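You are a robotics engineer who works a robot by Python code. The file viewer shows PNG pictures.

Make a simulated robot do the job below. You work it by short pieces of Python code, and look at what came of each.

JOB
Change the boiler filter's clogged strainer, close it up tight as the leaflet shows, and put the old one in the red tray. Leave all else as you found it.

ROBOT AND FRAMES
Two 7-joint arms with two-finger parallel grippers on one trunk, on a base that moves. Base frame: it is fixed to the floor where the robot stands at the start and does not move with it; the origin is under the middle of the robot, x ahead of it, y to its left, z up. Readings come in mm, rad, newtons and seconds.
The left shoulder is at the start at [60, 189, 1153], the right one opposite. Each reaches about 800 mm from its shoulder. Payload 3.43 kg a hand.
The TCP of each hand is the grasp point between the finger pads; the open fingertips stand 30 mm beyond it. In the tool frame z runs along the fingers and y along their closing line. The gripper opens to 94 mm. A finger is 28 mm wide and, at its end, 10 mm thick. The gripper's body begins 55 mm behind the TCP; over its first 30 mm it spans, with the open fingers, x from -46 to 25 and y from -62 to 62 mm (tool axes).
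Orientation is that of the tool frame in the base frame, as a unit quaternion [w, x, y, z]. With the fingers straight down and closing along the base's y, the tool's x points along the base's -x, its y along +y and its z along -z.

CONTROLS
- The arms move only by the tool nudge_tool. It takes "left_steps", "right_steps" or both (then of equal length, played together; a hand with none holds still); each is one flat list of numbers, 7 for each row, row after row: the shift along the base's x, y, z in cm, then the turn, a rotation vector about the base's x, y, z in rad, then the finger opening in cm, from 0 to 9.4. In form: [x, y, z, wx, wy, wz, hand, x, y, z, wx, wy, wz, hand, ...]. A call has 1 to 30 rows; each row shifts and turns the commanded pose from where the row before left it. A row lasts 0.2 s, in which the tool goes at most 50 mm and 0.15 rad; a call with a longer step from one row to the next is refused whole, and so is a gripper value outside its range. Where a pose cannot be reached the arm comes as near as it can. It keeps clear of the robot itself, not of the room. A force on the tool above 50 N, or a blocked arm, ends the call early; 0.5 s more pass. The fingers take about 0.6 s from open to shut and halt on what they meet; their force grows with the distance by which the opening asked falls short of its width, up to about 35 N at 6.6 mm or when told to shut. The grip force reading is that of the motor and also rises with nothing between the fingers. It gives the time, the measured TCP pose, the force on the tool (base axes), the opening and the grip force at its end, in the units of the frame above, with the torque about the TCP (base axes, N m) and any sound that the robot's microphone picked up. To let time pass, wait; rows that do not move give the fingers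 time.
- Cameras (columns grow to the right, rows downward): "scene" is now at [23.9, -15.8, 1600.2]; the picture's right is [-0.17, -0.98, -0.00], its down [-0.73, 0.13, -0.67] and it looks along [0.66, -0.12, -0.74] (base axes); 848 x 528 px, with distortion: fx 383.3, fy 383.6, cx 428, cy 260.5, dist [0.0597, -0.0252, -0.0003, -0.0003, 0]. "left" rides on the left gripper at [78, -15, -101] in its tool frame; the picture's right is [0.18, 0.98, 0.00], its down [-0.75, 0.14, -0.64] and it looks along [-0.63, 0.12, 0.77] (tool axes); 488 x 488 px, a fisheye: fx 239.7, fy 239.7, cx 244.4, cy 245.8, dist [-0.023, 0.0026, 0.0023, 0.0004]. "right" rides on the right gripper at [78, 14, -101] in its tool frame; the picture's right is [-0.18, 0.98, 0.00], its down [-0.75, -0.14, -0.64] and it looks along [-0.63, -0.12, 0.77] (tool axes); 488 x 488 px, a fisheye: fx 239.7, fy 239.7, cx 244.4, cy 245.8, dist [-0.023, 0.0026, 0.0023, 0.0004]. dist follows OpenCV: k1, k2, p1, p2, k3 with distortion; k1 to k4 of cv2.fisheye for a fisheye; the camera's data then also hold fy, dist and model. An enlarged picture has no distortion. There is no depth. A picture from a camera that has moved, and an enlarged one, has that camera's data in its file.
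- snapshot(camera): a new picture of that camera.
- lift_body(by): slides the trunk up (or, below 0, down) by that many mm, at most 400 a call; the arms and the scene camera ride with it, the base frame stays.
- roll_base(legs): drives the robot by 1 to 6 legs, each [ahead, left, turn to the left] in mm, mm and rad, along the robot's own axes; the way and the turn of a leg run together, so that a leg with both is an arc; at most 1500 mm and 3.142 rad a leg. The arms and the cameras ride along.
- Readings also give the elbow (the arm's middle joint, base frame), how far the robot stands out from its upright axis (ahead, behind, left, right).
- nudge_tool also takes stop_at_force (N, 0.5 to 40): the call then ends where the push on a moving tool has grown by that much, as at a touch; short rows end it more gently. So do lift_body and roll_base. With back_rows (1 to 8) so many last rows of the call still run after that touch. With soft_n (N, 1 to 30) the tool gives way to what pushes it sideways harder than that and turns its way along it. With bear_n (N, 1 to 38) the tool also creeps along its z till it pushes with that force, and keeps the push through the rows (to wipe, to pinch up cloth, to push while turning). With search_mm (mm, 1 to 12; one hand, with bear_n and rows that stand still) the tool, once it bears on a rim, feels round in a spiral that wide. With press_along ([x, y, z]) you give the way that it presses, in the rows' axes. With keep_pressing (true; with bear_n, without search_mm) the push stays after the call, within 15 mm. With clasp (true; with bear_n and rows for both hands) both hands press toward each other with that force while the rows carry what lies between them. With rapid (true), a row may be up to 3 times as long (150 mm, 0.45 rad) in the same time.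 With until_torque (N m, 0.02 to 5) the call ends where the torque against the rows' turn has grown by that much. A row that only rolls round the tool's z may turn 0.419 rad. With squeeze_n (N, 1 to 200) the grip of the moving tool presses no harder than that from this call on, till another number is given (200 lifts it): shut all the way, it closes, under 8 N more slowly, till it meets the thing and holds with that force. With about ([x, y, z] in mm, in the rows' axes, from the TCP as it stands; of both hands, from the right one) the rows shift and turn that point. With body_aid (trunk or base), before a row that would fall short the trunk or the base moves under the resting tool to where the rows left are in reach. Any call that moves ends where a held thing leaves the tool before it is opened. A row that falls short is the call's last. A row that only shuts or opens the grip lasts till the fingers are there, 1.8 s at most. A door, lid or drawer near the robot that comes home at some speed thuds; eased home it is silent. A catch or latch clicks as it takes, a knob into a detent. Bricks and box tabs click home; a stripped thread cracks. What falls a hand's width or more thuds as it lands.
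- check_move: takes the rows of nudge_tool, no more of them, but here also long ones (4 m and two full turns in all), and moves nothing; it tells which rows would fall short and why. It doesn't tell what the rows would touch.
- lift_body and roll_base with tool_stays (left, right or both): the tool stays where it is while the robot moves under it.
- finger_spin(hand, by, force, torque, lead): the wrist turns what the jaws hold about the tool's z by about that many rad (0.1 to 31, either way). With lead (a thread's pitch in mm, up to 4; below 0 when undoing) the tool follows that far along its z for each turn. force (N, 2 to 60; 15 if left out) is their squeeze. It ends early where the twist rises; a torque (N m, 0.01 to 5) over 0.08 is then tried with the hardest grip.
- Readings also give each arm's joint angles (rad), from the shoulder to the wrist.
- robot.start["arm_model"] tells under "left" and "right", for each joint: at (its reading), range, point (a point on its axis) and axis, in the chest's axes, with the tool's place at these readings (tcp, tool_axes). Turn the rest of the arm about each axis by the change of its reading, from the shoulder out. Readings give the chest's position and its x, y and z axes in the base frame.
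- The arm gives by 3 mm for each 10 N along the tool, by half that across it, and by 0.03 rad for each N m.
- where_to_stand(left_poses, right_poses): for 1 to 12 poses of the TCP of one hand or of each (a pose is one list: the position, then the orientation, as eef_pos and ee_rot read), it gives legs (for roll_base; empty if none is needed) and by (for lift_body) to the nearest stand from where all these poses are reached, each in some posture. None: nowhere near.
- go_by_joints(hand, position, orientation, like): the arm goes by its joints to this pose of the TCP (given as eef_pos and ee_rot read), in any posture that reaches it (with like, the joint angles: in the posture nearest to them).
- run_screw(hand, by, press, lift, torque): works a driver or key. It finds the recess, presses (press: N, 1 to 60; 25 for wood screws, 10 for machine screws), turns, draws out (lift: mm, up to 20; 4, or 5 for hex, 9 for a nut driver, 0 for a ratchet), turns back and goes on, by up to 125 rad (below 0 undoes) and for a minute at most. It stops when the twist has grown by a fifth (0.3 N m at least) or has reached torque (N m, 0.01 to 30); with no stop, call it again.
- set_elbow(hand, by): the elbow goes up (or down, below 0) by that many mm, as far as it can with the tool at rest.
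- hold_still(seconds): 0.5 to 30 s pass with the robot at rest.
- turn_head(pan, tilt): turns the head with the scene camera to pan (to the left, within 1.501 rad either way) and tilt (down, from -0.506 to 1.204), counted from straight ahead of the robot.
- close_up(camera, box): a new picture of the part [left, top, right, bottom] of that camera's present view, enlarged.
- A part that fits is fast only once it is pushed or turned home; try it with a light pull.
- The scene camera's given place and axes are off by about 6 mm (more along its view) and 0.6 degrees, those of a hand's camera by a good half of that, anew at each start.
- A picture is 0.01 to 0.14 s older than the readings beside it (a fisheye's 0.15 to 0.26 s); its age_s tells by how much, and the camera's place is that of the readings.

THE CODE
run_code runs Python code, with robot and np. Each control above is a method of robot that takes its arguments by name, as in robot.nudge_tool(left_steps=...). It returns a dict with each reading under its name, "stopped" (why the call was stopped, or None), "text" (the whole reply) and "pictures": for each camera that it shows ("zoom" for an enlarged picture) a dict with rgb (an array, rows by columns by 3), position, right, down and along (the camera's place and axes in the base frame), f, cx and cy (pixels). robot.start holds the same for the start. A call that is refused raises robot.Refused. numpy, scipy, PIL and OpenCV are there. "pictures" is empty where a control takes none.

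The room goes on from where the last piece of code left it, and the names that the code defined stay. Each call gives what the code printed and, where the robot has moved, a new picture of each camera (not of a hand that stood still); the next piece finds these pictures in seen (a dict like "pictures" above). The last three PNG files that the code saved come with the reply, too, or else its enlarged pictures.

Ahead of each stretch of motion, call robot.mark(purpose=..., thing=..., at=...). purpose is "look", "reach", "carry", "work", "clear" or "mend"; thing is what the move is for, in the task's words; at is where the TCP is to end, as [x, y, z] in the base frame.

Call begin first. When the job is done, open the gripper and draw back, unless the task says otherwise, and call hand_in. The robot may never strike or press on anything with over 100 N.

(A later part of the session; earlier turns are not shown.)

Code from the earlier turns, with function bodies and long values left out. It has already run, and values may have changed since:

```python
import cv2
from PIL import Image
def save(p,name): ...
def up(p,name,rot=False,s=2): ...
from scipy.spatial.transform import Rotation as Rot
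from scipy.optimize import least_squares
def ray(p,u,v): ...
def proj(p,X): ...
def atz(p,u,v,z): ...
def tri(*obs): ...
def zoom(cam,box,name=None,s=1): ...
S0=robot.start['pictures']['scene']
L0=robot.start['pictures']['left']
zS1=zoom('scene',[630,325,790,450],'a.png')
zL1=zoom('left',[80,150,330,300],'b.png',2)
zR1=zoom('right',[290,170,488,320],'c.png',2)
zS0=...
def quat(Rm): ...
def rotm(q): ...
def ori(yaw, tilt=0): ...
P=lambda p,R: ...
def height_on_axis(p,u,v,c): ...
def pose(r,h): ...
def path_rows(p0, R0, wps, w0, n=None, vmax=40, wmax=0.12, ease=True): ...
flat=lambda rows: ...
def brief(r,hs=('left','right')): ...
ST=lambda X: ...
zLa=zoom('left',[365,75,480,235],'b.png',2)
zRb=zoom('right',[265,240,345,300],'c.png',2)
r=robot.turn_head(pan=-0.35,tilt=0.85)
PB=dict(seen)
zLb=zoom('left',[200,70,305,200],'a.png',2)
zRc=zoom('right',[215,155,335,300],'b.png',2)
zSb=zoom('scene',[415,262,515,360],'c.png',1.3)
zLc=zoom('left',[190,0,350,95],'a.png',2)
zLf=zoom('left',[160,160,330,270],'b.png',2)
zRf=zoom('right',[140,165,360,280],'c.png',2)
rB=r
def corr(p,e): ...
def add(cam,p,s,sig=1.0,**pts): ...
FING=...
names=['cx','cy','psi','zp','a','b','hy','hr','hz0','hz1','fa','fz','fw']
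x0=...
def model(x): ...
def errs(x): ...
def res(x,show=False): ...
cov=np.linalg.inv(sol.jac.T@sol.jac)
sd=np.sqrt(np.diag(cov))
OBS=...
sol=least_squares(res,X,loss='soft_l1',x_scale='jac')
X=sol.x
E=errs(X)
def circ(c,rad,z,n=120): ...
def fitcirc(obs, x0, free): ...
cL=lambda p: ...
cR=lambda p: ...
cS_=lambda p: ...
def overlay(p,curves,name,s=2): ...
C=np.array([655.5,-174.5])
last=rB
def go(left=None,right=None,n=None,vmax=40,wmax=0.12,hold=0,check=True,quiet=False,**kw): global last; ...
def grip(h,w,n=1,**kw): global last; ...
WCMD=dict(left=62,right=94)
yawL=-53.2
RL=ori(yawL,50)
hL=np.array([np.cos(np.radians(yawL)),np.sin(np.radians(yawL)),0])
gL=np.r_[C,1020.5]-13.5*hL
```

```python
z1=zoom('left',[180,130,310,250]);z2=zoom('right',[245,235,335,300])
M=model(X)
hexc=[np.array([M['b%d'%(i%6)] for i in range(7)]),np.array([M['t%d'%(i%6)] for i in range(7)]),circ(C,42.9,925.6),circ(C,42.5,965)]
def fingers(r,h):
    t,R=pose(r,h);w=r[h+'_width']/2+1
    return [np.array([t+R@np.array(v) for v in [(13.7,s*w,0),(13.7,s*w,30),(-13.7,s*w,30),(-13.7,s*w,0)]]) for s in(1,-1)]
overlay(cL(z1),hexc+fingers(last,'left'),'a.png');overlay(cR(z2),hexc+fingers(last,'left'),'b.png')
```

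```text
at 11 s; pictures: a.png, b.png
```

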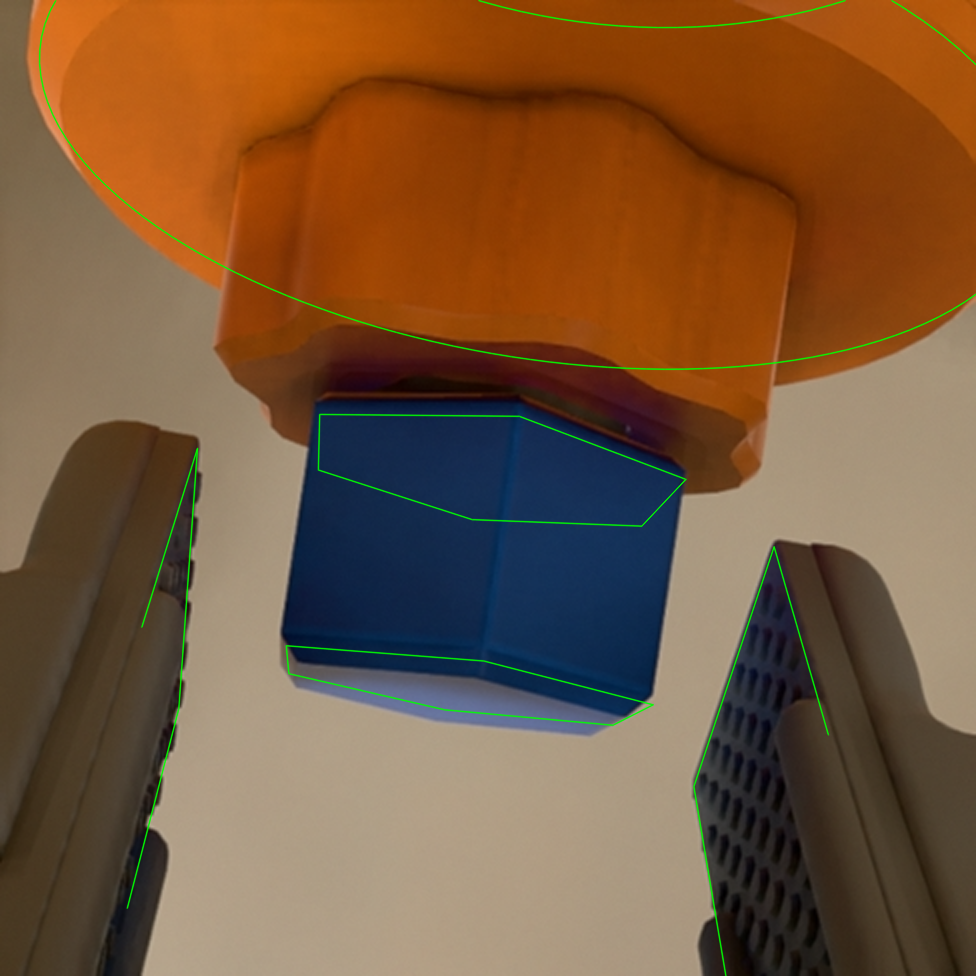

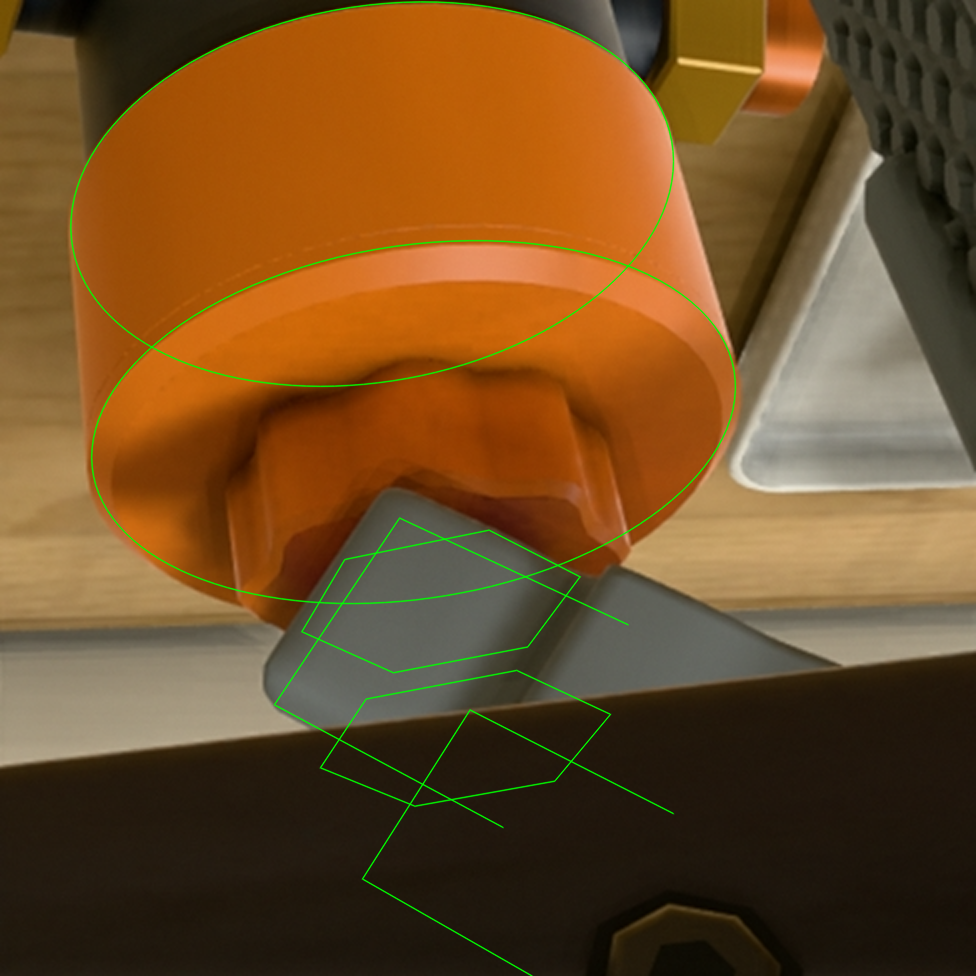

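```python
r=grip('left',0)
rod_grip=pose(r,'left')
robot.mark(purpose='work',thing='blue-headed rod: draw it out',at=[647.5,-163.5,1160])
p,R=pose(last,'left')
r=go(left=[(p+[0,0,15],R,0)],n=3,stop_at_force=10)
```

```text
t 11.8 stopped: None
left [ 648.9 -162.1 1020. ] z [ 0.453 -0.619 -0.642] yaw -53.5 F [0.0, 0.2, 0.7] M [0.04, 0.0, 0.02] w 30.8 g 34.6 q [-0.763, 0.384, 0.887, 1.052, 1.564, 0.356, -1.876] elb [358.2, 65.7, 1311.8]
   left_mean force : [-0.08, 0.41, 0.29]
   right_mean force : [0.15, -0.03, 0.16]
   left joints allow a turn about the tool's z of : [1.92, -5.236]
  chest [158.2, -36.1, 1152.5]
t 12.9 stopped: None
left [ 648.6 -162.4 1037.4] z [ 0.451 -0.617 -0.645] yaw -53.6 F [0.8, -0.2, -2.5] M [0.03, 0.05, -0.03] w 30.8 g 35.0 q [-0.763, 0.37, 0.836, 1.1, 1.51, 0.356, -1.819] elb [355.4, 65.9, 1324.8]
   left joints allow a turn about the tool's z of : [1.92, -5.236]
  chest [158.3, -36.1, 1152.5]
at 13 s; pictures: scene, left
```

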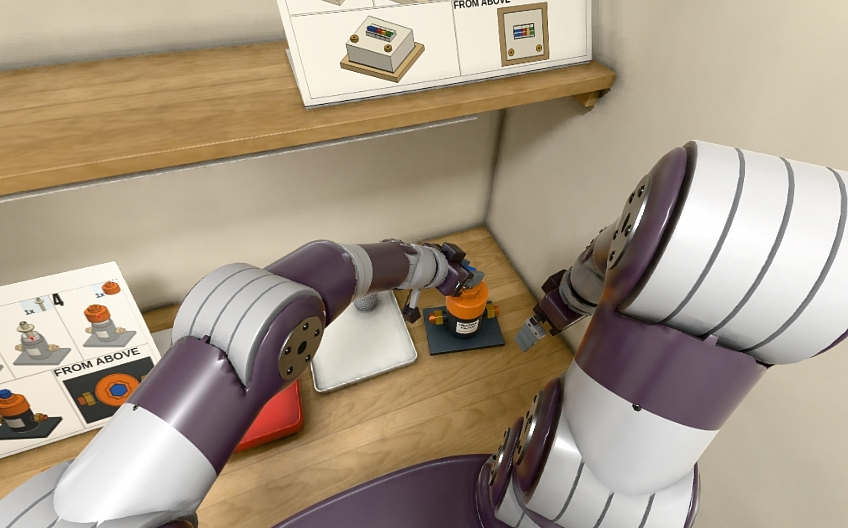

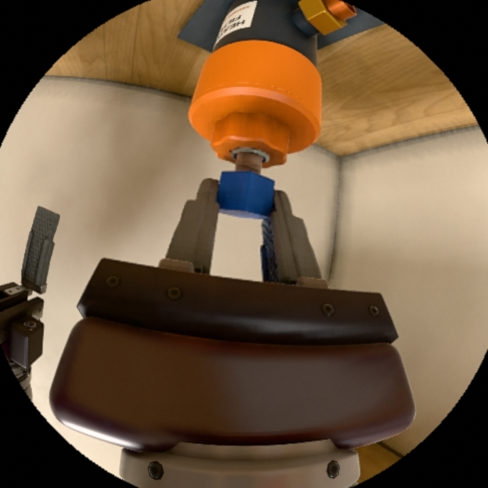

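```python
p,R=pose(last,'left')
r=go(left=[(p+[0,0,118],R,0)],n=8)
```

```text
t 14.9 stopped: None
left [ 648.  -162.8 1153.2] z [ 0.454 -0.617 -0.642] yaw -53.5 F [-0.2, 0.0, -1.6] M [0.05, 0.01, 0.0] w 30.8 g 35.4 q [-0.764, 0.356, 0.414, 1.323, 1.011, 0.422, -1.279] elb [329.1, 77.0, 1392.4]
   left joints allow a turn about the tool's z of : [2.094, -4.363]
  chest [158.4, -36.2, 1152.5]
at 15 s; pictures: scene, left
```

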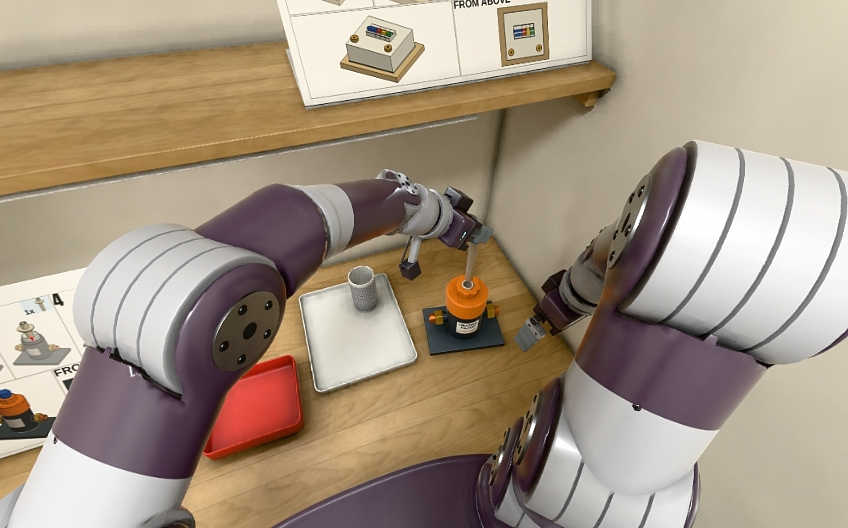

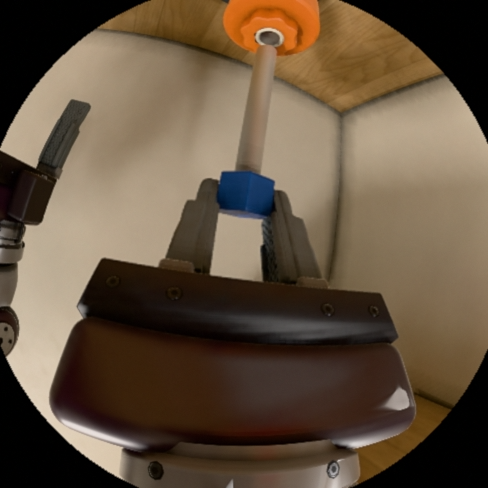

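```python
rRodOut=last;PC=dict(seen)
zLr=zoom('left',[230,10,305,85],'a.png',2)
zSs=zoom('scene',[285,255,425,400],'b.png',1.3)
zRr=zoom('right',[245,235,335,300],'c.png',2)
```

```text
at 15 s; pictures: a.png, b.png, c.png
```

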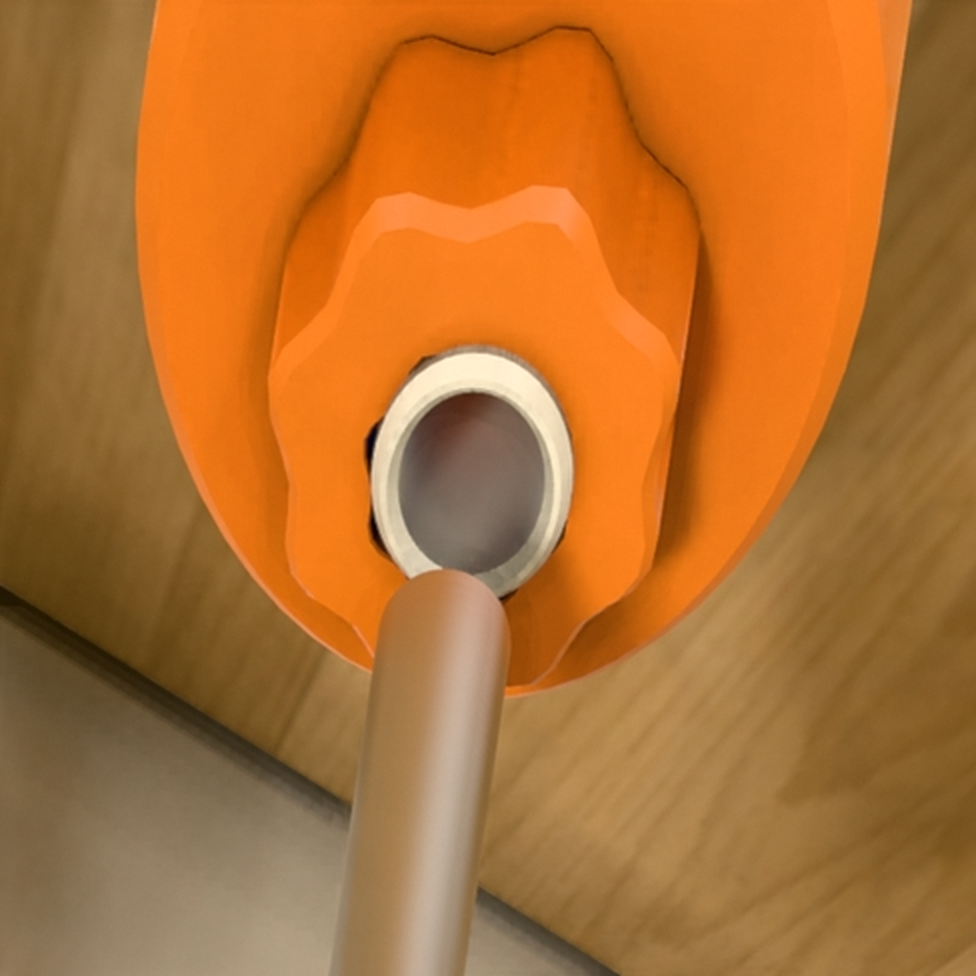

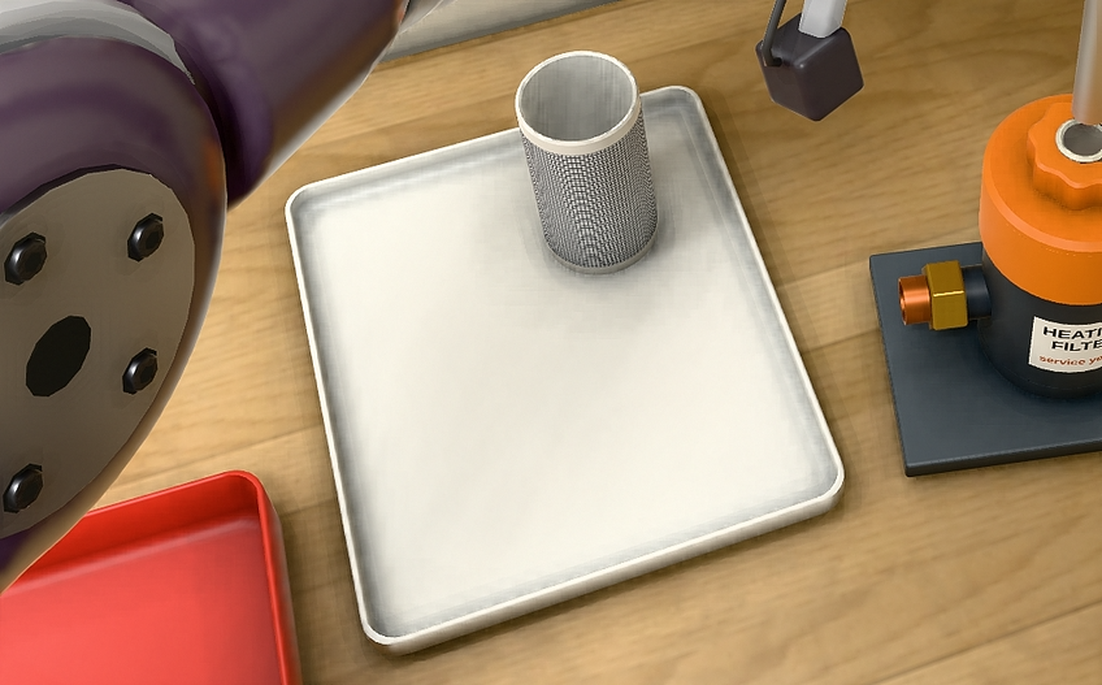

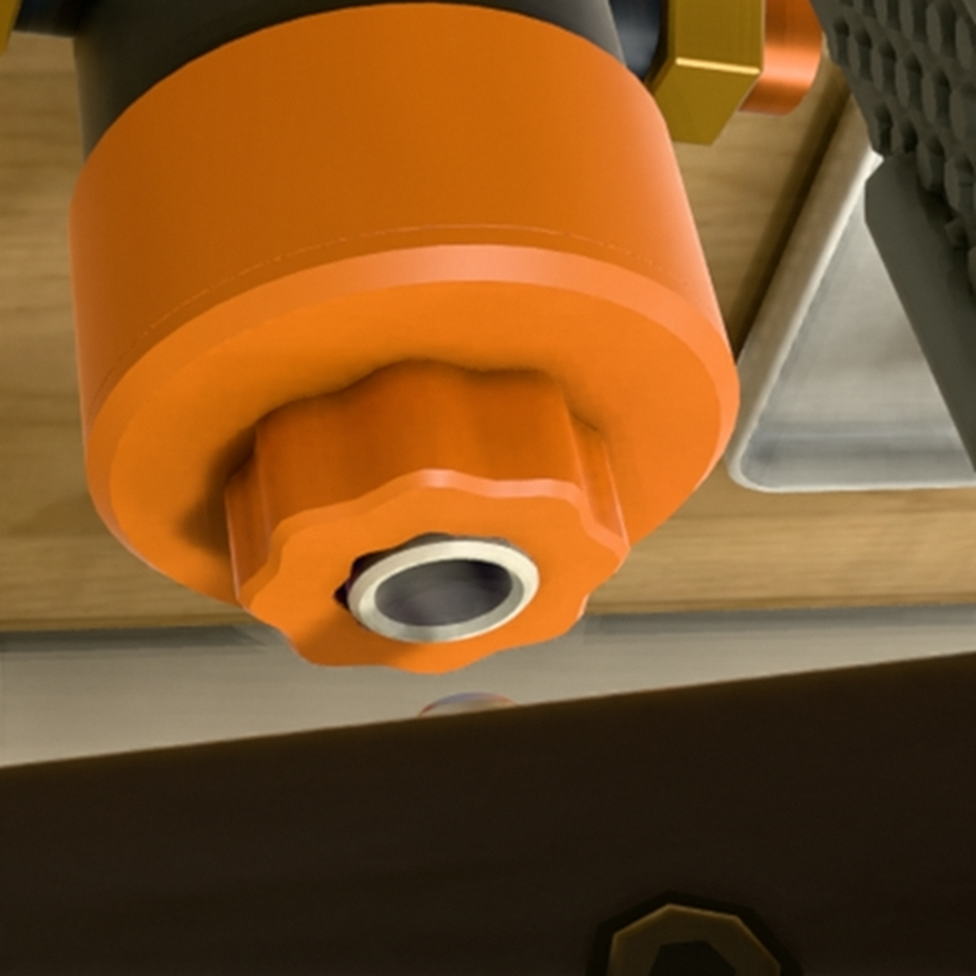

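```python
print('sleeve outer',fitcirc([(cL(zLr),2,[(372,470),(400,385),(475,351),(545,392),(573,470),(545,565),(505,594),(385,535)]),(cR(zRr),2,[(349,600),(385,557),(465,541),(520,553),(538,582),(500,625),(430,641),(370,628)])],[655,-174,11,988],[0,1,2,3]))
print('sleeve inner',fitcirc([(cL(zLr),2,[(398,480),(420,415),(475,392),(525,420),(545,480),(520,550),(410,535)]),(cR(zRr),2,[(374,602),(400,570),(460,558),(511,584),(480,615),(425,626)])],[655,-174,8,987],[0,1,2,3]))
print('rod tip',fitcirc([(cL(zLr),2,[(386,610),(410,579),(445,570),(485,587),(507,625)]),(cR(zRr),2,[(421,713),(445,698),(475,693),(510,703)])],[655,-174,8,1005],[0,1,2,3]))
lob=np.array([atz(cL(zLr),u/2,v/2,985.5) for u,v in [(393,196),(553,187),(673,350),(272,375),(291,570),(647,570)]]);d=lob[:,:2]-C;print('lobes',np.degrees(np.arctan2(d[:,1],d[:,0])),np.linalg.norm(d,axis=1))
print('new top',fitcirc([(cL(zLc),2,[(668,525),(690,549),(760,545),(850,520),(940,478),(720,468),(820,415),(900,392)]),(cS_(zSs),1.3,[(516,104),(535,66),(580,52),(625,66),(639,96),(620,130),(575,146),(533,133)]),(cR(zR1),2,[(527,685),(545,695),(590,686),(631,655),(610,642),(560,654)])],[722,47,28,930],[0,1,2,3]))
print('new bottom',fitcirc([(cL(zLc),2,[(700,265),(720,215),(800,130),(900,50)]),(cS_(zSs),1.3,[(545,240),(565,266),(605,274),(640,258),(657,225)]),(cR(zR1),2,[(421,568),(440,541),(470,532),(497,536)]),(cL(zL1),2,[(598,660),(615,641),(640,635),(675,655)])],[722,47,28,825],[0,1,2,3]))
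print('white',[atz(cS_(zSs),u/1.3,v/1.3,835).round() for u,v in [(285,195),(695,83),(851,487),(370,650)]])
print('white tri',tri((cS_(zSs),842/1.3,490/1.3),(cL(zL1),236,230.5),(cR(zR1),184,212.5)),tri((cS_(zSs),372/1.3,640/1.3),(cL(zL1),426,208),(cR(zR1),405,135)))
print('red',[tri((cS_(S0),*a),(cS_(PB['scene']),*b),(cL(L0),*c)) for a,b,c in [((310,370),(302,424),(319,162)),((226,403),(203,457),(404,168))]])
print('red',[atz(cS_(S0),*uv,858).round() for uv in [(213,339),(295,312),(312,369),(225,404)]])
print('plate bottom z', tri((cL(zLc),223/2,165/2),(cS_(zSs),908/1.3,476/1.3),(cL(zLa),752/2,287/2)))
```

```text
sleeve outer (array([ 655.9, -173.9,   11.9,  988.2]), 1.57)
sleeve inner (array([ 655.9, -174. ,    8.6,  988.2]), 0.96)
rod tip (array([ 655.6, -174.3,    7.4, 1006.8]), 0.95)
lobes [ 160.884  120.442   74.064 -149.423 -103.581   24.826] [22.937 23.117 23.845 23.739 25.062 25.066]
new top (array([733.7,  52.9,  29.4, 930. ]), 1.81)
new bottom (array([731.5,  51.8,  29. , 829.2]), 1.2)
white [array([754., 215., 835.]), array([821.,   7., 835.]), array([578., -71., 835.]), array([510., 137., 835.])]
white tri (array([576.6, -66.8, 838. ]), [1.6, 0.9, 0.9]) (array([512.7, 134.5, 839.3]), [1.1, 1.4, 1.5])
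red [(array([448.6, 153.9, 829.6]), [0.6, 4.5, 4.0]), (array([398.4, 309.8, 847.5]), [4.1, 3.3, 0.9])]
red [array([542., 355., 858.]), array([586., 187., 858.]), array([434., 143., 858.]), array([389., 303., 858.])]
plate bottom z (array([588.5, -97.7, 823. ]), [0.4, 0.1, 0.4])
at 15 s; pictures: none, as the robot has not moved
```

```python
W=lambda s,t,z:np.array([s*0.955-t*0.297,s*0.297+t*0.955,z])
pL,RLm=pose(last,'left');pR,RRm=pose(last,'right')
for s_,t_,z_,yw in [(490,250,1120,-10),(480,270,1120,0),(490,260,1150,-15),(470,280,1120,10)]:
    rows=path_rows(pL,RLm,[(W(520,-200,1155),ori(-48,50),0),(W(s_,t_,z_),ori(yw,50),0)],0,n=22)
    print(s_,t_,z_,yw,robot.check_move(left_steps=flat(rows))['text'])
rows=path_rows(pR,RRm,[([625,-197,1045],ori(-95),72),([655.6,-174.3,1030],ori(-129.5),66),([655.6,-174.3,1000.5],ori(-129.5),62)],94,vmax=25,wmax=0.14)
print(len(rows),robot.check_move(right_steps=flat(rows))['text'])
```

```text
490 250 1120 -10 every row is in reach
480 270 1120 0 every row is in reach
490 260 1150 -15 left hand would fall short: row 19, 20, 21 (row 19: joint 4, 6 at its end (1 is at the shoulder); short by 22.0 mm and 0.017 rad; another posture of the arm reaches the last pose; with body_aid the robot looks for a place from which the rows are in reach)
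470 280 1120 10 every row is in reach
23 right hand would fall short: row 15, 16, 17, 18, 19, 20, 21, 22, 23 (row 15: the arm would meet the other arm; short by 9.0 mm and 0.14 rad; the last pose is in reach with the trunk moved by -100.0 mm; with body_aid the robot looks for a place from which the rows are in reach)
at 15 s; pictures: scene
```

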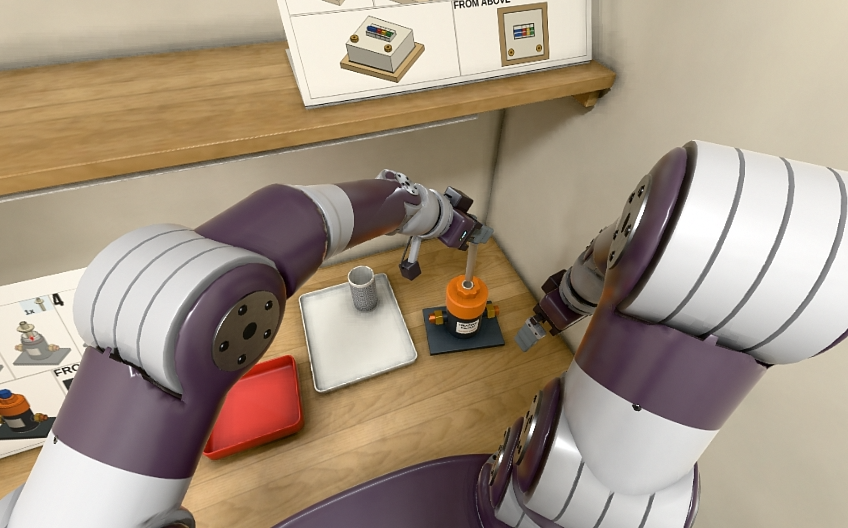

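```python
robot.mark(purpose='reach',thing='orange cap (left hand takes the rod aside)',at=[655.6,-174.3,1000.5])
LPARK=W(485,255,1115)
r=go(left=[(W(520,-200,1155),ori(-48,50),0),(LPARK,ori(-8,50),0)],
     right=[([615,-205,1048],ori(-90),72),([655.6,-174.3,1030],ori(-129.5),66),([655.6,-174.3,1000.5],ori(-129.5),62)],n=25,wmax=0.14,vmax=30)
```

```text
t 21.6 stopped: None
left [ 389.1  386.9 1116.3] z [ 0.758 -0.102 -0.644] yaw -7.7 F [0.4, 0.0, -1.7] M [-0.04, 0.02, -0.01] w 30.8 g 34.9 q [0.981, -0.113, 0.513, 2.152, 1.239, 0.925, -2.384] elb [181.2, 234.6, 1454.9]
right [ 655.5 -174.1 1000.6] z [ 0.003  0.004 -1.   ] yaw -129.4 F [0.5, -0.2, 0.8] M [0.02, 0.01, -0.02] w 62.0 g 0.0 q [0.241, 0.349, 0.445, 1.691, 0.005, 0.653, 2.314] elb [461.7, -186.3, 1400.4]
   left joints allow a turn about the tool's z of : [0.698, -5.411]
   right joints allow a turn about the tool's z of : [0.698, -5.236]
  chest [158.3, -34.5, 1162.5]
at 22 s; pictures: scene, right, left
```

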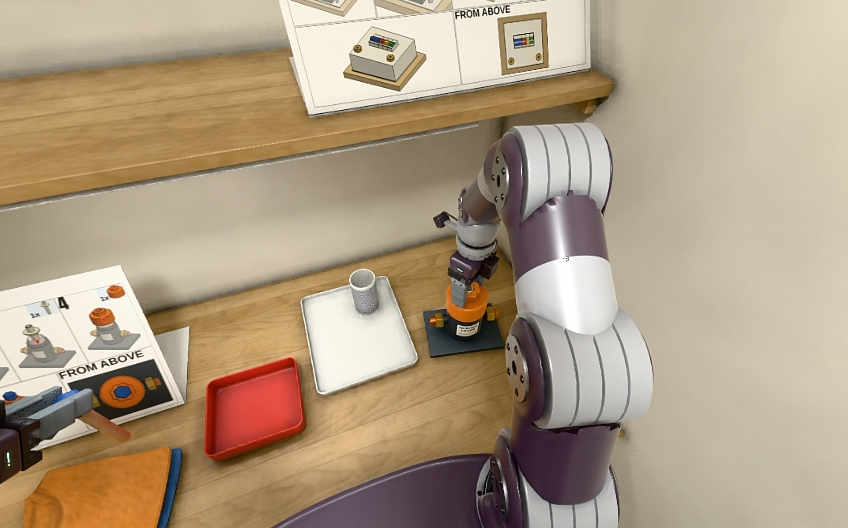

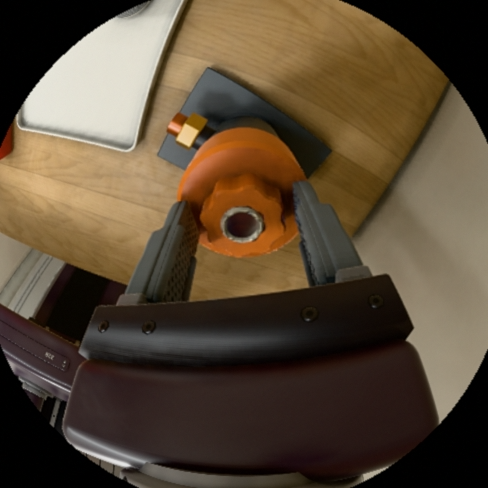

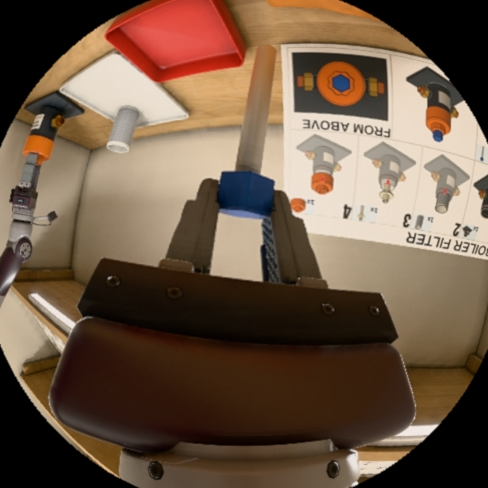

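```python
PD=dict(seen);rD=last
zRk=zoom('right',[170,120,320,270])
mod=[circ(C,42.9,925.6),circ(C,42.5,965),circ([655.9,-173.9],11.9,988.2),circ(C,24.5,985.5)]
overlay(cR(zRk),mod+fingers(last,'right'),'a.png')
zLs=zoom('left',[12,95,82,185]);overlay(cL(zLs),mod+fingers(last,'right'),'b.png')
zLl=zoom('left',[285,125,488,235]);up(zLl,'c.png',True,2)
```

```text
at 22 s; pictures: a.png, b.png, c.png
```

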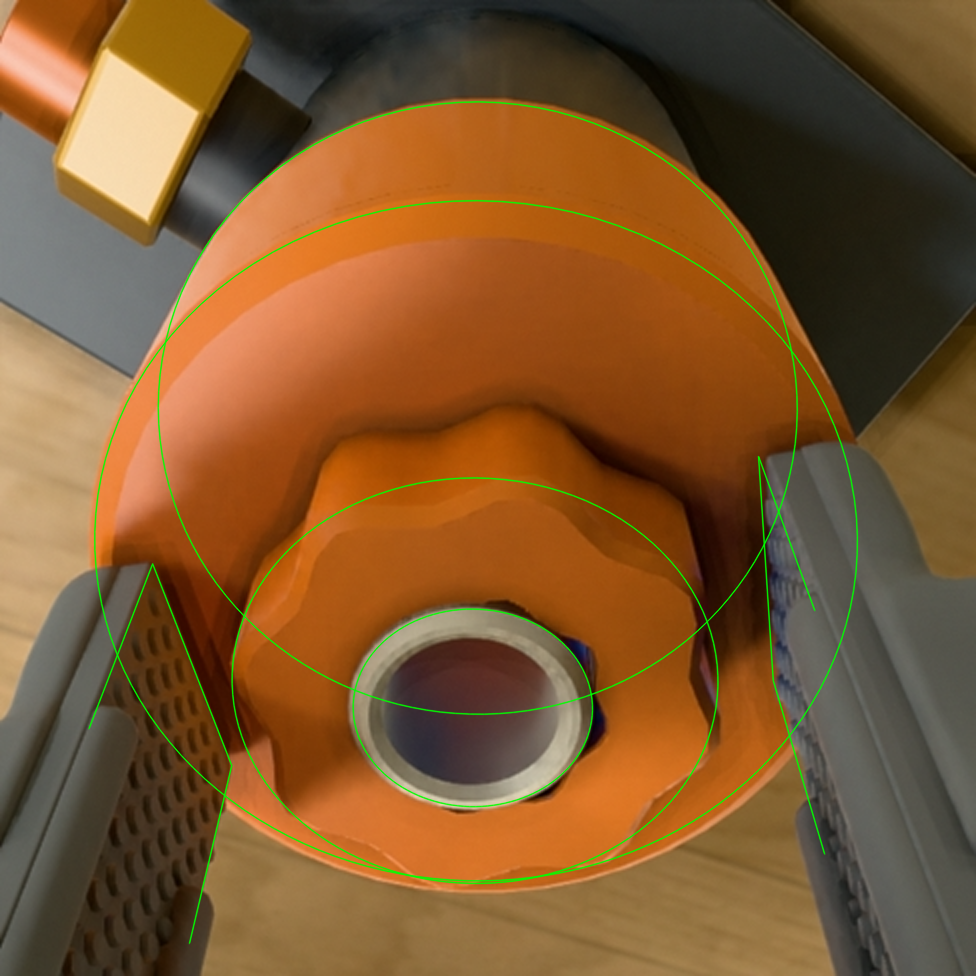

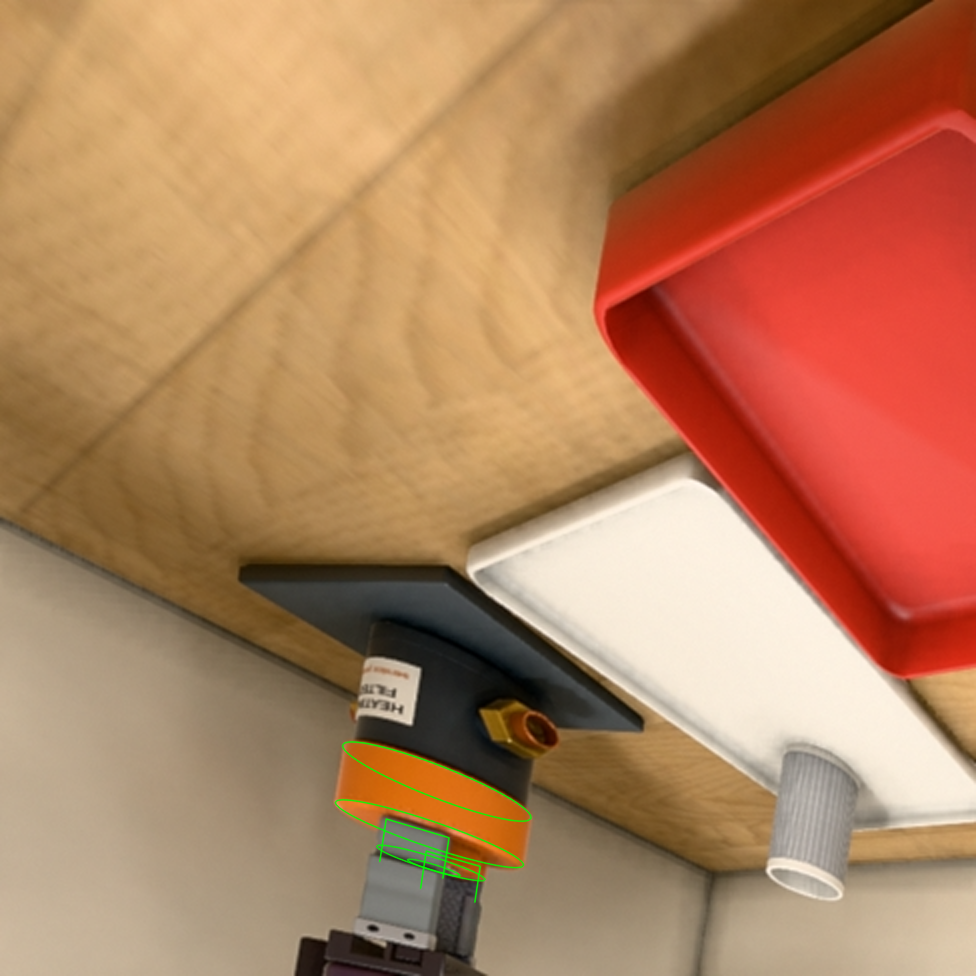

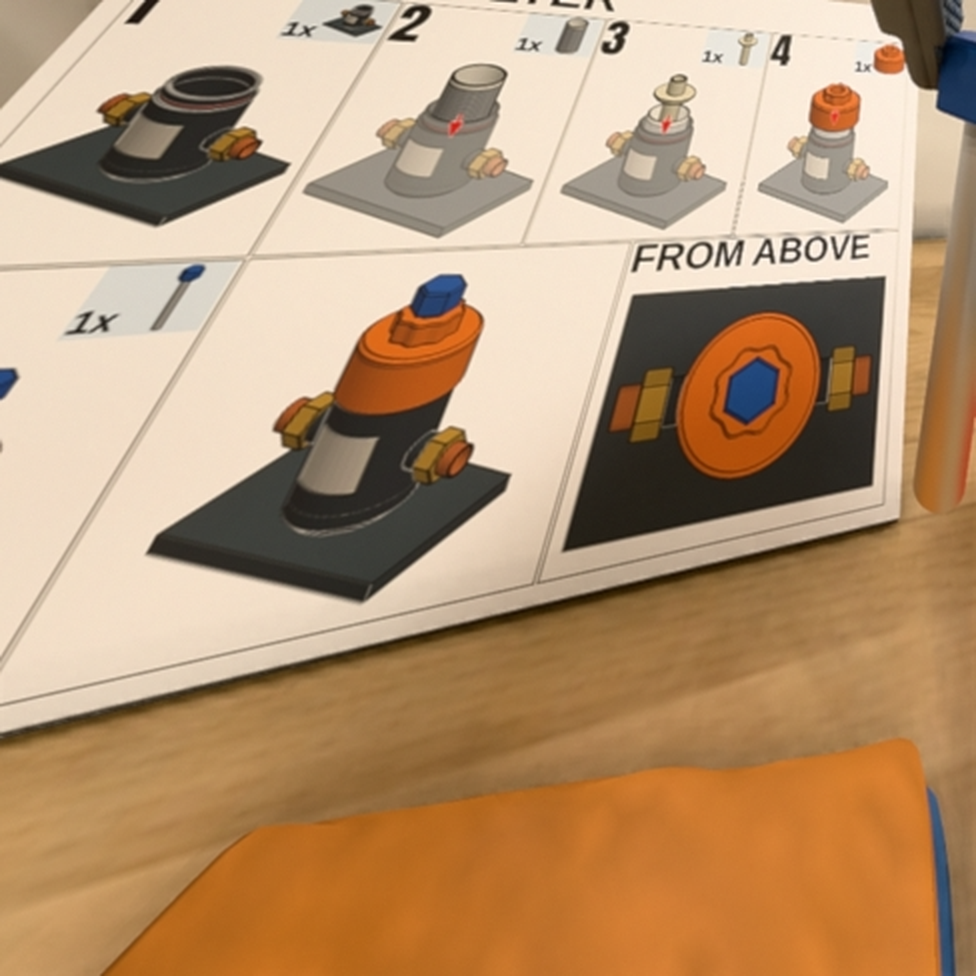

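```python
robot.mark(purpose='work',thing='orange cap: unscrew',at=[655.6,-174.3,1005])
grip('right',0)
cap_grip0=last
def turn(h,ang,dz=0,step=0.3,**kw):
    global last
    n=int(np.ceil(abs(ang)/step))
    R=pose(last,h)[1];ax=-R[:,2]
    rows=[[0,0,dz/10/n]+list(ax*ang/n)+[WCMD[h]/10]]*n
    r=robot.nudge_tool(**{h+'_steps':flat(rows)},**kw);last=r;brief(r,(h,));return r
r=turn('right',0.24,0.1,step=0.08,until_torque=1.6)
```

```text
t 22.5 stopped: None
right [ 655.5 -173.8 1000.7] z [ 0.003  0.004 -1.   ] yaw -129.4 F [-1.7, 1.0, 1.4] M [0.03, 0.01, -0.03] w 48.6 g 34.7 q [0.241, 0.353, 0.443, 1.688, 0.005, 0.656, 2.314] elb [460.9, -186.8, 1402.5]
   left_mean force : [-0.18, 0.21, -1.61]
   right_mean force : [-0.33, 0.23, 1.22]
   right joints allow a turn about the tool's z of : [0.698, -5.236]
  chest [156.5, -34.8, 1163.6]
t 23.4 stopped: None
right [ 655.5 -173.8 1000.8] z [ 0.002  0.004 -1.   ] yaw -116.4 F [-3.2, 2.0, -1.9] M [-0.01, -0.03, -0.31] w 48.6 g 35.3 q [0.241, 0.351, 0.443, 1.688, 0.005, 0.656, 2.084] elb [460.9, -186.8, 1402.5]
   right joints allow a turn about the tool's z of : [0.873, -5.061]
  chest [156.7, -34.8, 1163.5]
at 23 s; pictures: scene, right
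```

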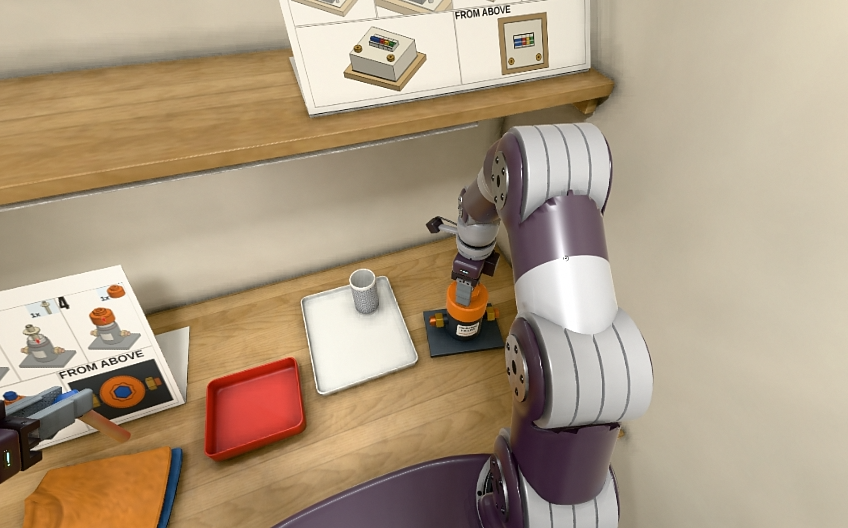

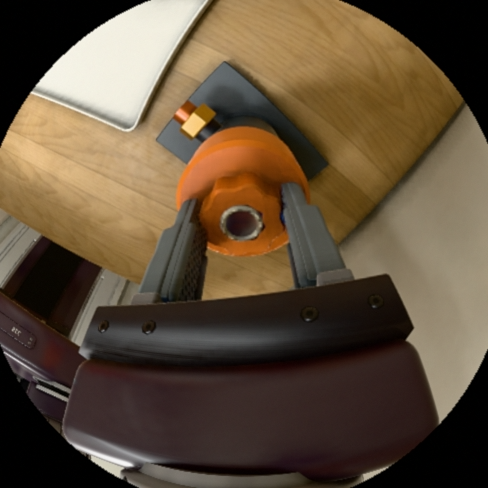

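```python
r=turn('right',4.8,4.8/6.283*3,step=0.3,until_torque=0.6)
print(robot.hold_still(seconds=0.5)['text'][-400:])
```

```text
t 27.0 stopped: None
right [ 654.5 -175.3 1003.5] z [-0.004  0.001 -1.   ] yaw 159.4 F [-0.6, -2.5, 3.1] M [0.05, -0.02, 0.0] w 48.6 g 35.0 q [0.239, 0.34, 0.457, 1.672, 0.003, 0.674, -2.726] elb [460.3, -188.3, 1400.3]
   right joints allow a turn about the tool's z of : [5.585, -0.175]
  chest [158.8, -34.8, 1162.8]
7
right_joint angles: [0.239, 0.34, 0.457, 1.672, 0.003, 0.674, -2.726]
right_elbow: [460.3, -188.3, 1400.3]
trunk travel left (down, up): [-736.0, 254.0]
robot x, y, heading: [159.7, -39.1, 0.298]
stands out: [513.0, 263.0, 459.0, 365.0]
chest position: [158.7, -34.8, 1162.8]
chest axes: [[0.9556, 0.2948, -0.0008], [-0.2948, 0.9556, -0.0001], [0.0008, 0.0003, 1.0]]
head pan, tilt: [-0.351, 0.852]
at 28 s; pictures: scene, right
```

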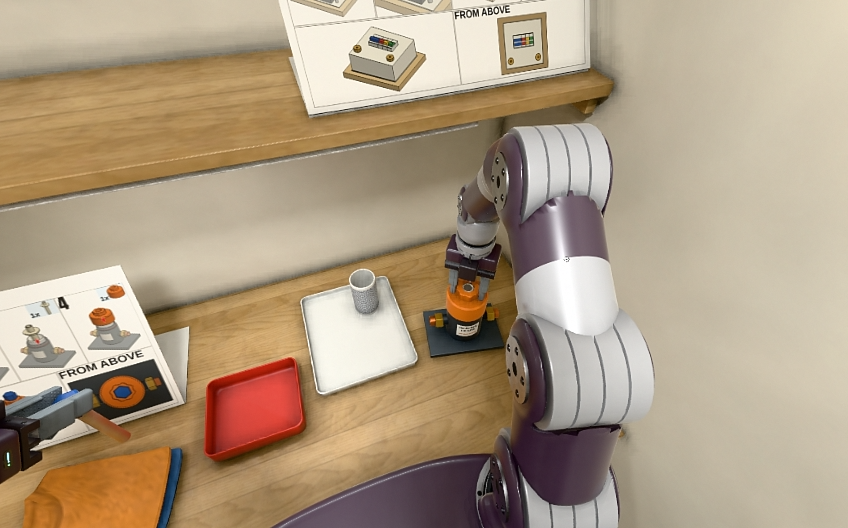

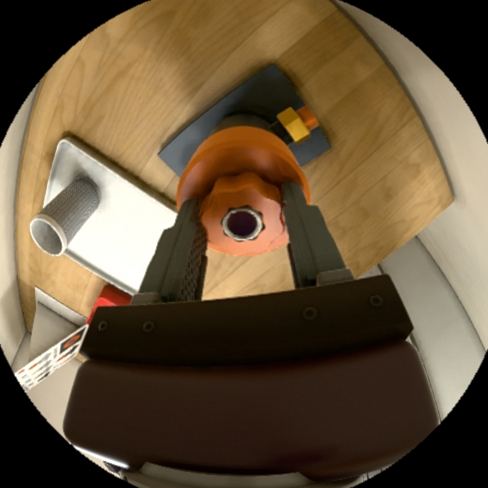

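```python
r=robot.nudge_tool(right_steps=[0,0,0.2,0,0,0,0]*3,stop_at_force=8);last=r;brief(r,('right',))
```

```text
t 28.8 stopped: stopped in row 3 (right hand): the force on the tool changed by as much as was asked; the commanded pose now lies on the row's line, as far along as the tool got
right [ 654.5 -175.3 1003.5] z [-0.004  0.001 -1.   ] yaw 159.4 F [-0.4, -1.6, -0.5] M [0.04, -0.03, 0.02] w 48.6 g 34.5 q [0.239, 0.34, 0.457, 1.674, 0.003, 0.674, -2.724] elb [462.2, -186.1, 1399.9]
   right joints allow a turn about the tool's z of : [5.585, -0.175]
   stopped in row 3 (right hand) : the force on the tool changed by as much as was asked; the commanded pose now lies on the row's line, as far along as the tool got
  chest [158.9, -34.9, 1162.8]
at 29 s; pictures: scene
```

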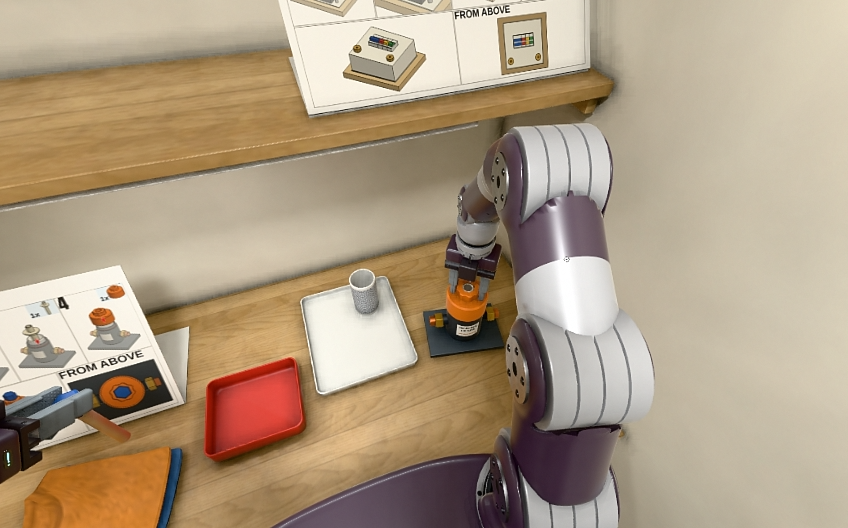

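```python
def rewind(ang,dxyz=(0,0,0),wopen=60):
    global last
    n=int(np.ceil(abs(ang)/0.41));d=np.array(dxyz,float)/10
    rows=[[0,0,0,0,0,0,wopen/10]]+[[0,0,0,0,0,ang/n,wopen/10]]*n
    if np.linalg.norm(d)>0: rows+=[list(d)+[0,0,0,wopen/10]]
    rows+=[[0,0,0,0,0,0,0]]
    r=robot.nudge_tool(right_steps=flat(rows));last=r;WCMD['right']=0;brief(r,('right',));return r
r=rewind(-np.radians(315))
g2=last
r=turn('right',np.radians(300),300/360*3.6,step=0.35,until_torque=0.6)
```

```text
t 33.4 stopped: None
right [ 656.4 -174.6 1003.8] z [-0.007  0.003 -1.   ] yaw -155.9 F [-0.9, 0.8, 0.2] M [0.03, -0.04, 0.02] w 47.0 g 34.5 q [0.241, 0.337, 0.468, 1.662, 0.005, 0.681, 2.775] elb [464.3, -187.6, 1399.3]
   right joints allow a turn about the tool's z of : [0.175, -5.76]
  chest [159.0, -34.3, 1162.8]
t 36.9 stopped: None
right [ 656.2 -173.6 1005.2] z [ 0.003 -0.003 -1.   ] yaw 144.4 F [-1.1, -2.8, -3.9] M [0.04, -0.37, -0.02] w 47.0 g 34.8 q [0.237, 0.319, 0.482, 1.66, -0.003, 0.677, -2.457] elb [455.6, -185.5, 1403.1]
   right joints allow a turn about the tool's z of : [5.411, -0.524]
  chest [158.9, -34.9, 1162.7]
at 37 s; pictures: scene, right
```

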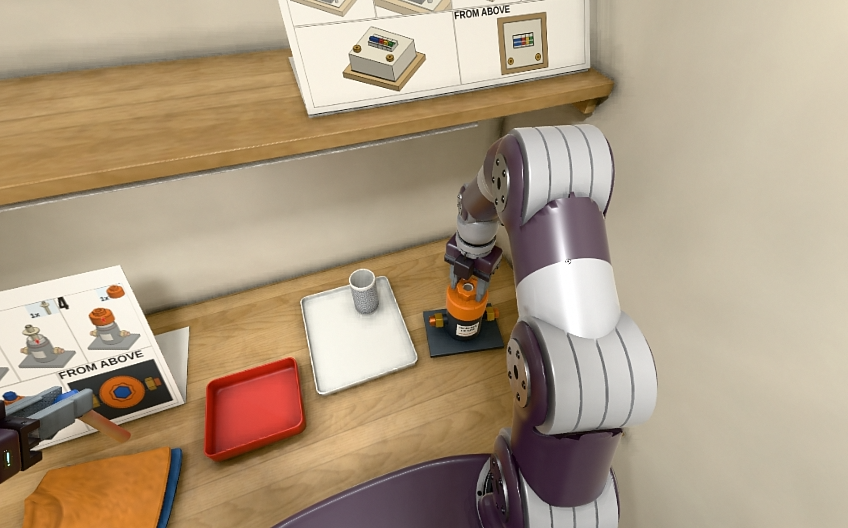

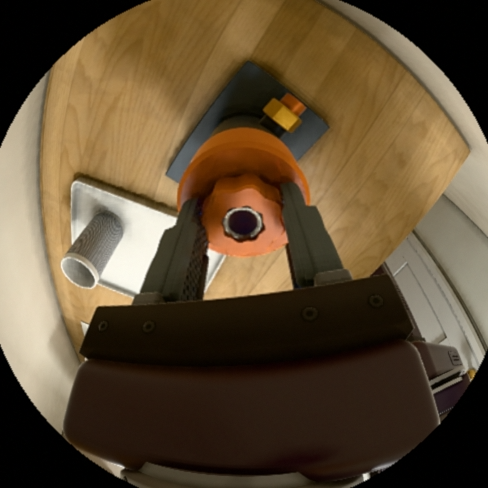

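```python
r=rewind(-np.radians(270))
g3=last
r=turn('right',np.radians(150),150/360*3.0,step=0.35,until_torque=0.6)
```

```text
t 41.9 stopped: None
right [ 657.  -173.7 1005.5] z [-0.004 -0.005 -1.   ] yaw -125.6 F [-2.2, 1.1, -0.6] M [0.0, 0.22, -0.07] w 49.4 g 34.7 q [0.237, 0.321, 0.483, 1.651, -0.007, 0.691, 2.258] elb [455.6, -185.5, 1403.1]
   right joints allow a turn about the tool's z of : [0.698, -5.236]
  chest [158.7, -34.3, 1162.7]
t 43.8 stopped: None
right [ 655.9 -173.6 1007.7] z [-0.003 -0.005 -1.   ] yaw 24.1 F [-3.1, -1.6, 0.5] M [0.04, -0.06, -0.05] w 49.4 g 35.2 q [0.236, 0.318, 0.483, 1.651, -0.005, 0.693, -0.354] elb [457.0, -185.5, 1400.0]
   right joints allow a turn about the tool's z of : [3.316, -2.618]
  chest [158.4, -34.8, 1162.8]
at 44 s; pictures: scene, right
```

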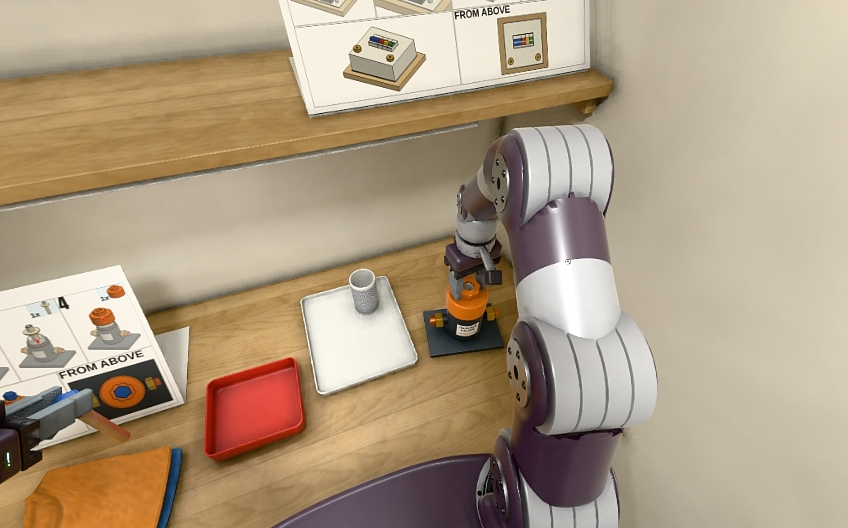

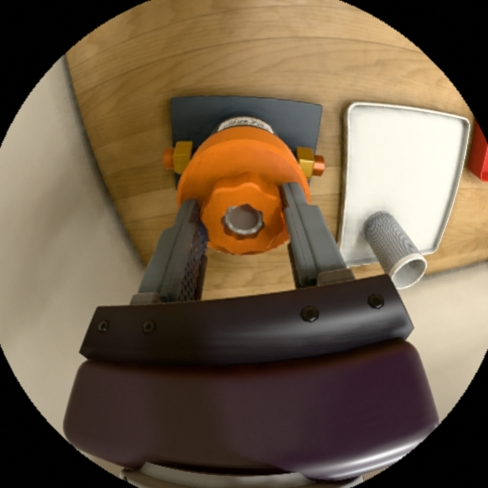

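```python
g3end=last
r=robot.nudge_tool(right_steps=[-0.02,-0.01,0.3,0,0,0,0]*4,stop_at_force=7);last=r;brief(r,('right',))
```

```text
t 44.8 stopped: stopped in row 3 (right hand): the force on the tool changed by as much as was asked; the commanded pose now lies on the row's line, as far along as the tool got
right [ 655.9 -173.6 1007.7] z [-0.003 -0.005 -1.   ] yaw 24.1 F [-0.7, -0.8, -1.6] M [0.02, -0.02, -0.01] w 49.4 g 35.3 q [0.236, 0.316, 0.483, 1.653, -0.005, 0.691, -0.354] elb [458.5, -187.5, 1400.0]
   right joints allow a turn about the tool's z of : [3.316, -2.618]
   stopped in row 3 (right hand) : the force on the tool changed by as much as was asked; the commanded pose now lies on the row's line, as far along as the tool got
  chest [158.9, -34.8, 1162.9]
at 45 s; pictures: scene
```

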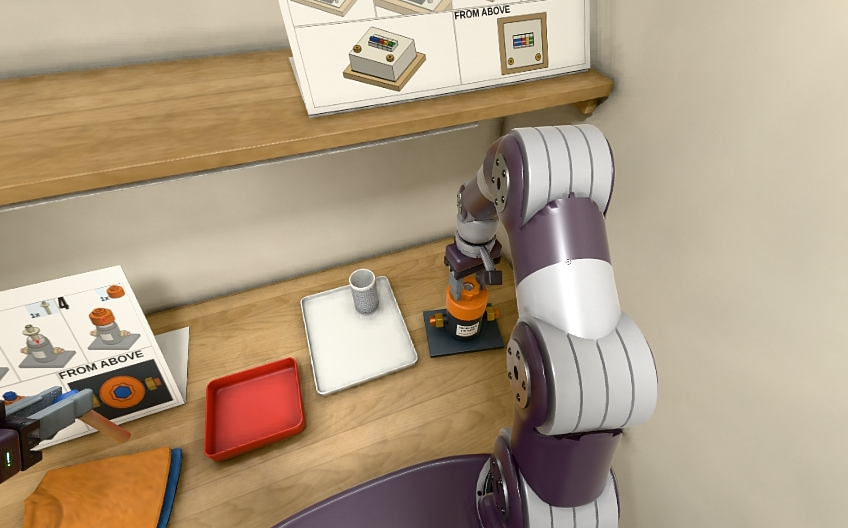

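```python
r=turn('right',np.radians(140),140/360*3.5+2.0,step=0.35,until_torque=0.6)
```

```text
t 46.7 stopped: None
right [ 655.7 -174.2 1010.4] z [-0.    -0.002 -1.   ] yaw 164.3 F [-2.7, 0.8, -7.1] M [0.28, -0.09, -0.1] w 49.4 g 35.0 q [0.237, 0.312, 0.48, 1.658, -0.002, 0.691, -2.805] elb [453.1, -187.8, 1400.6]
   right joints allow a turn about the tool's z of : [5.76, -0.175]
  chest [159.3, -34.5, 1162.7]
at 47 s; pictures: scene, right
```

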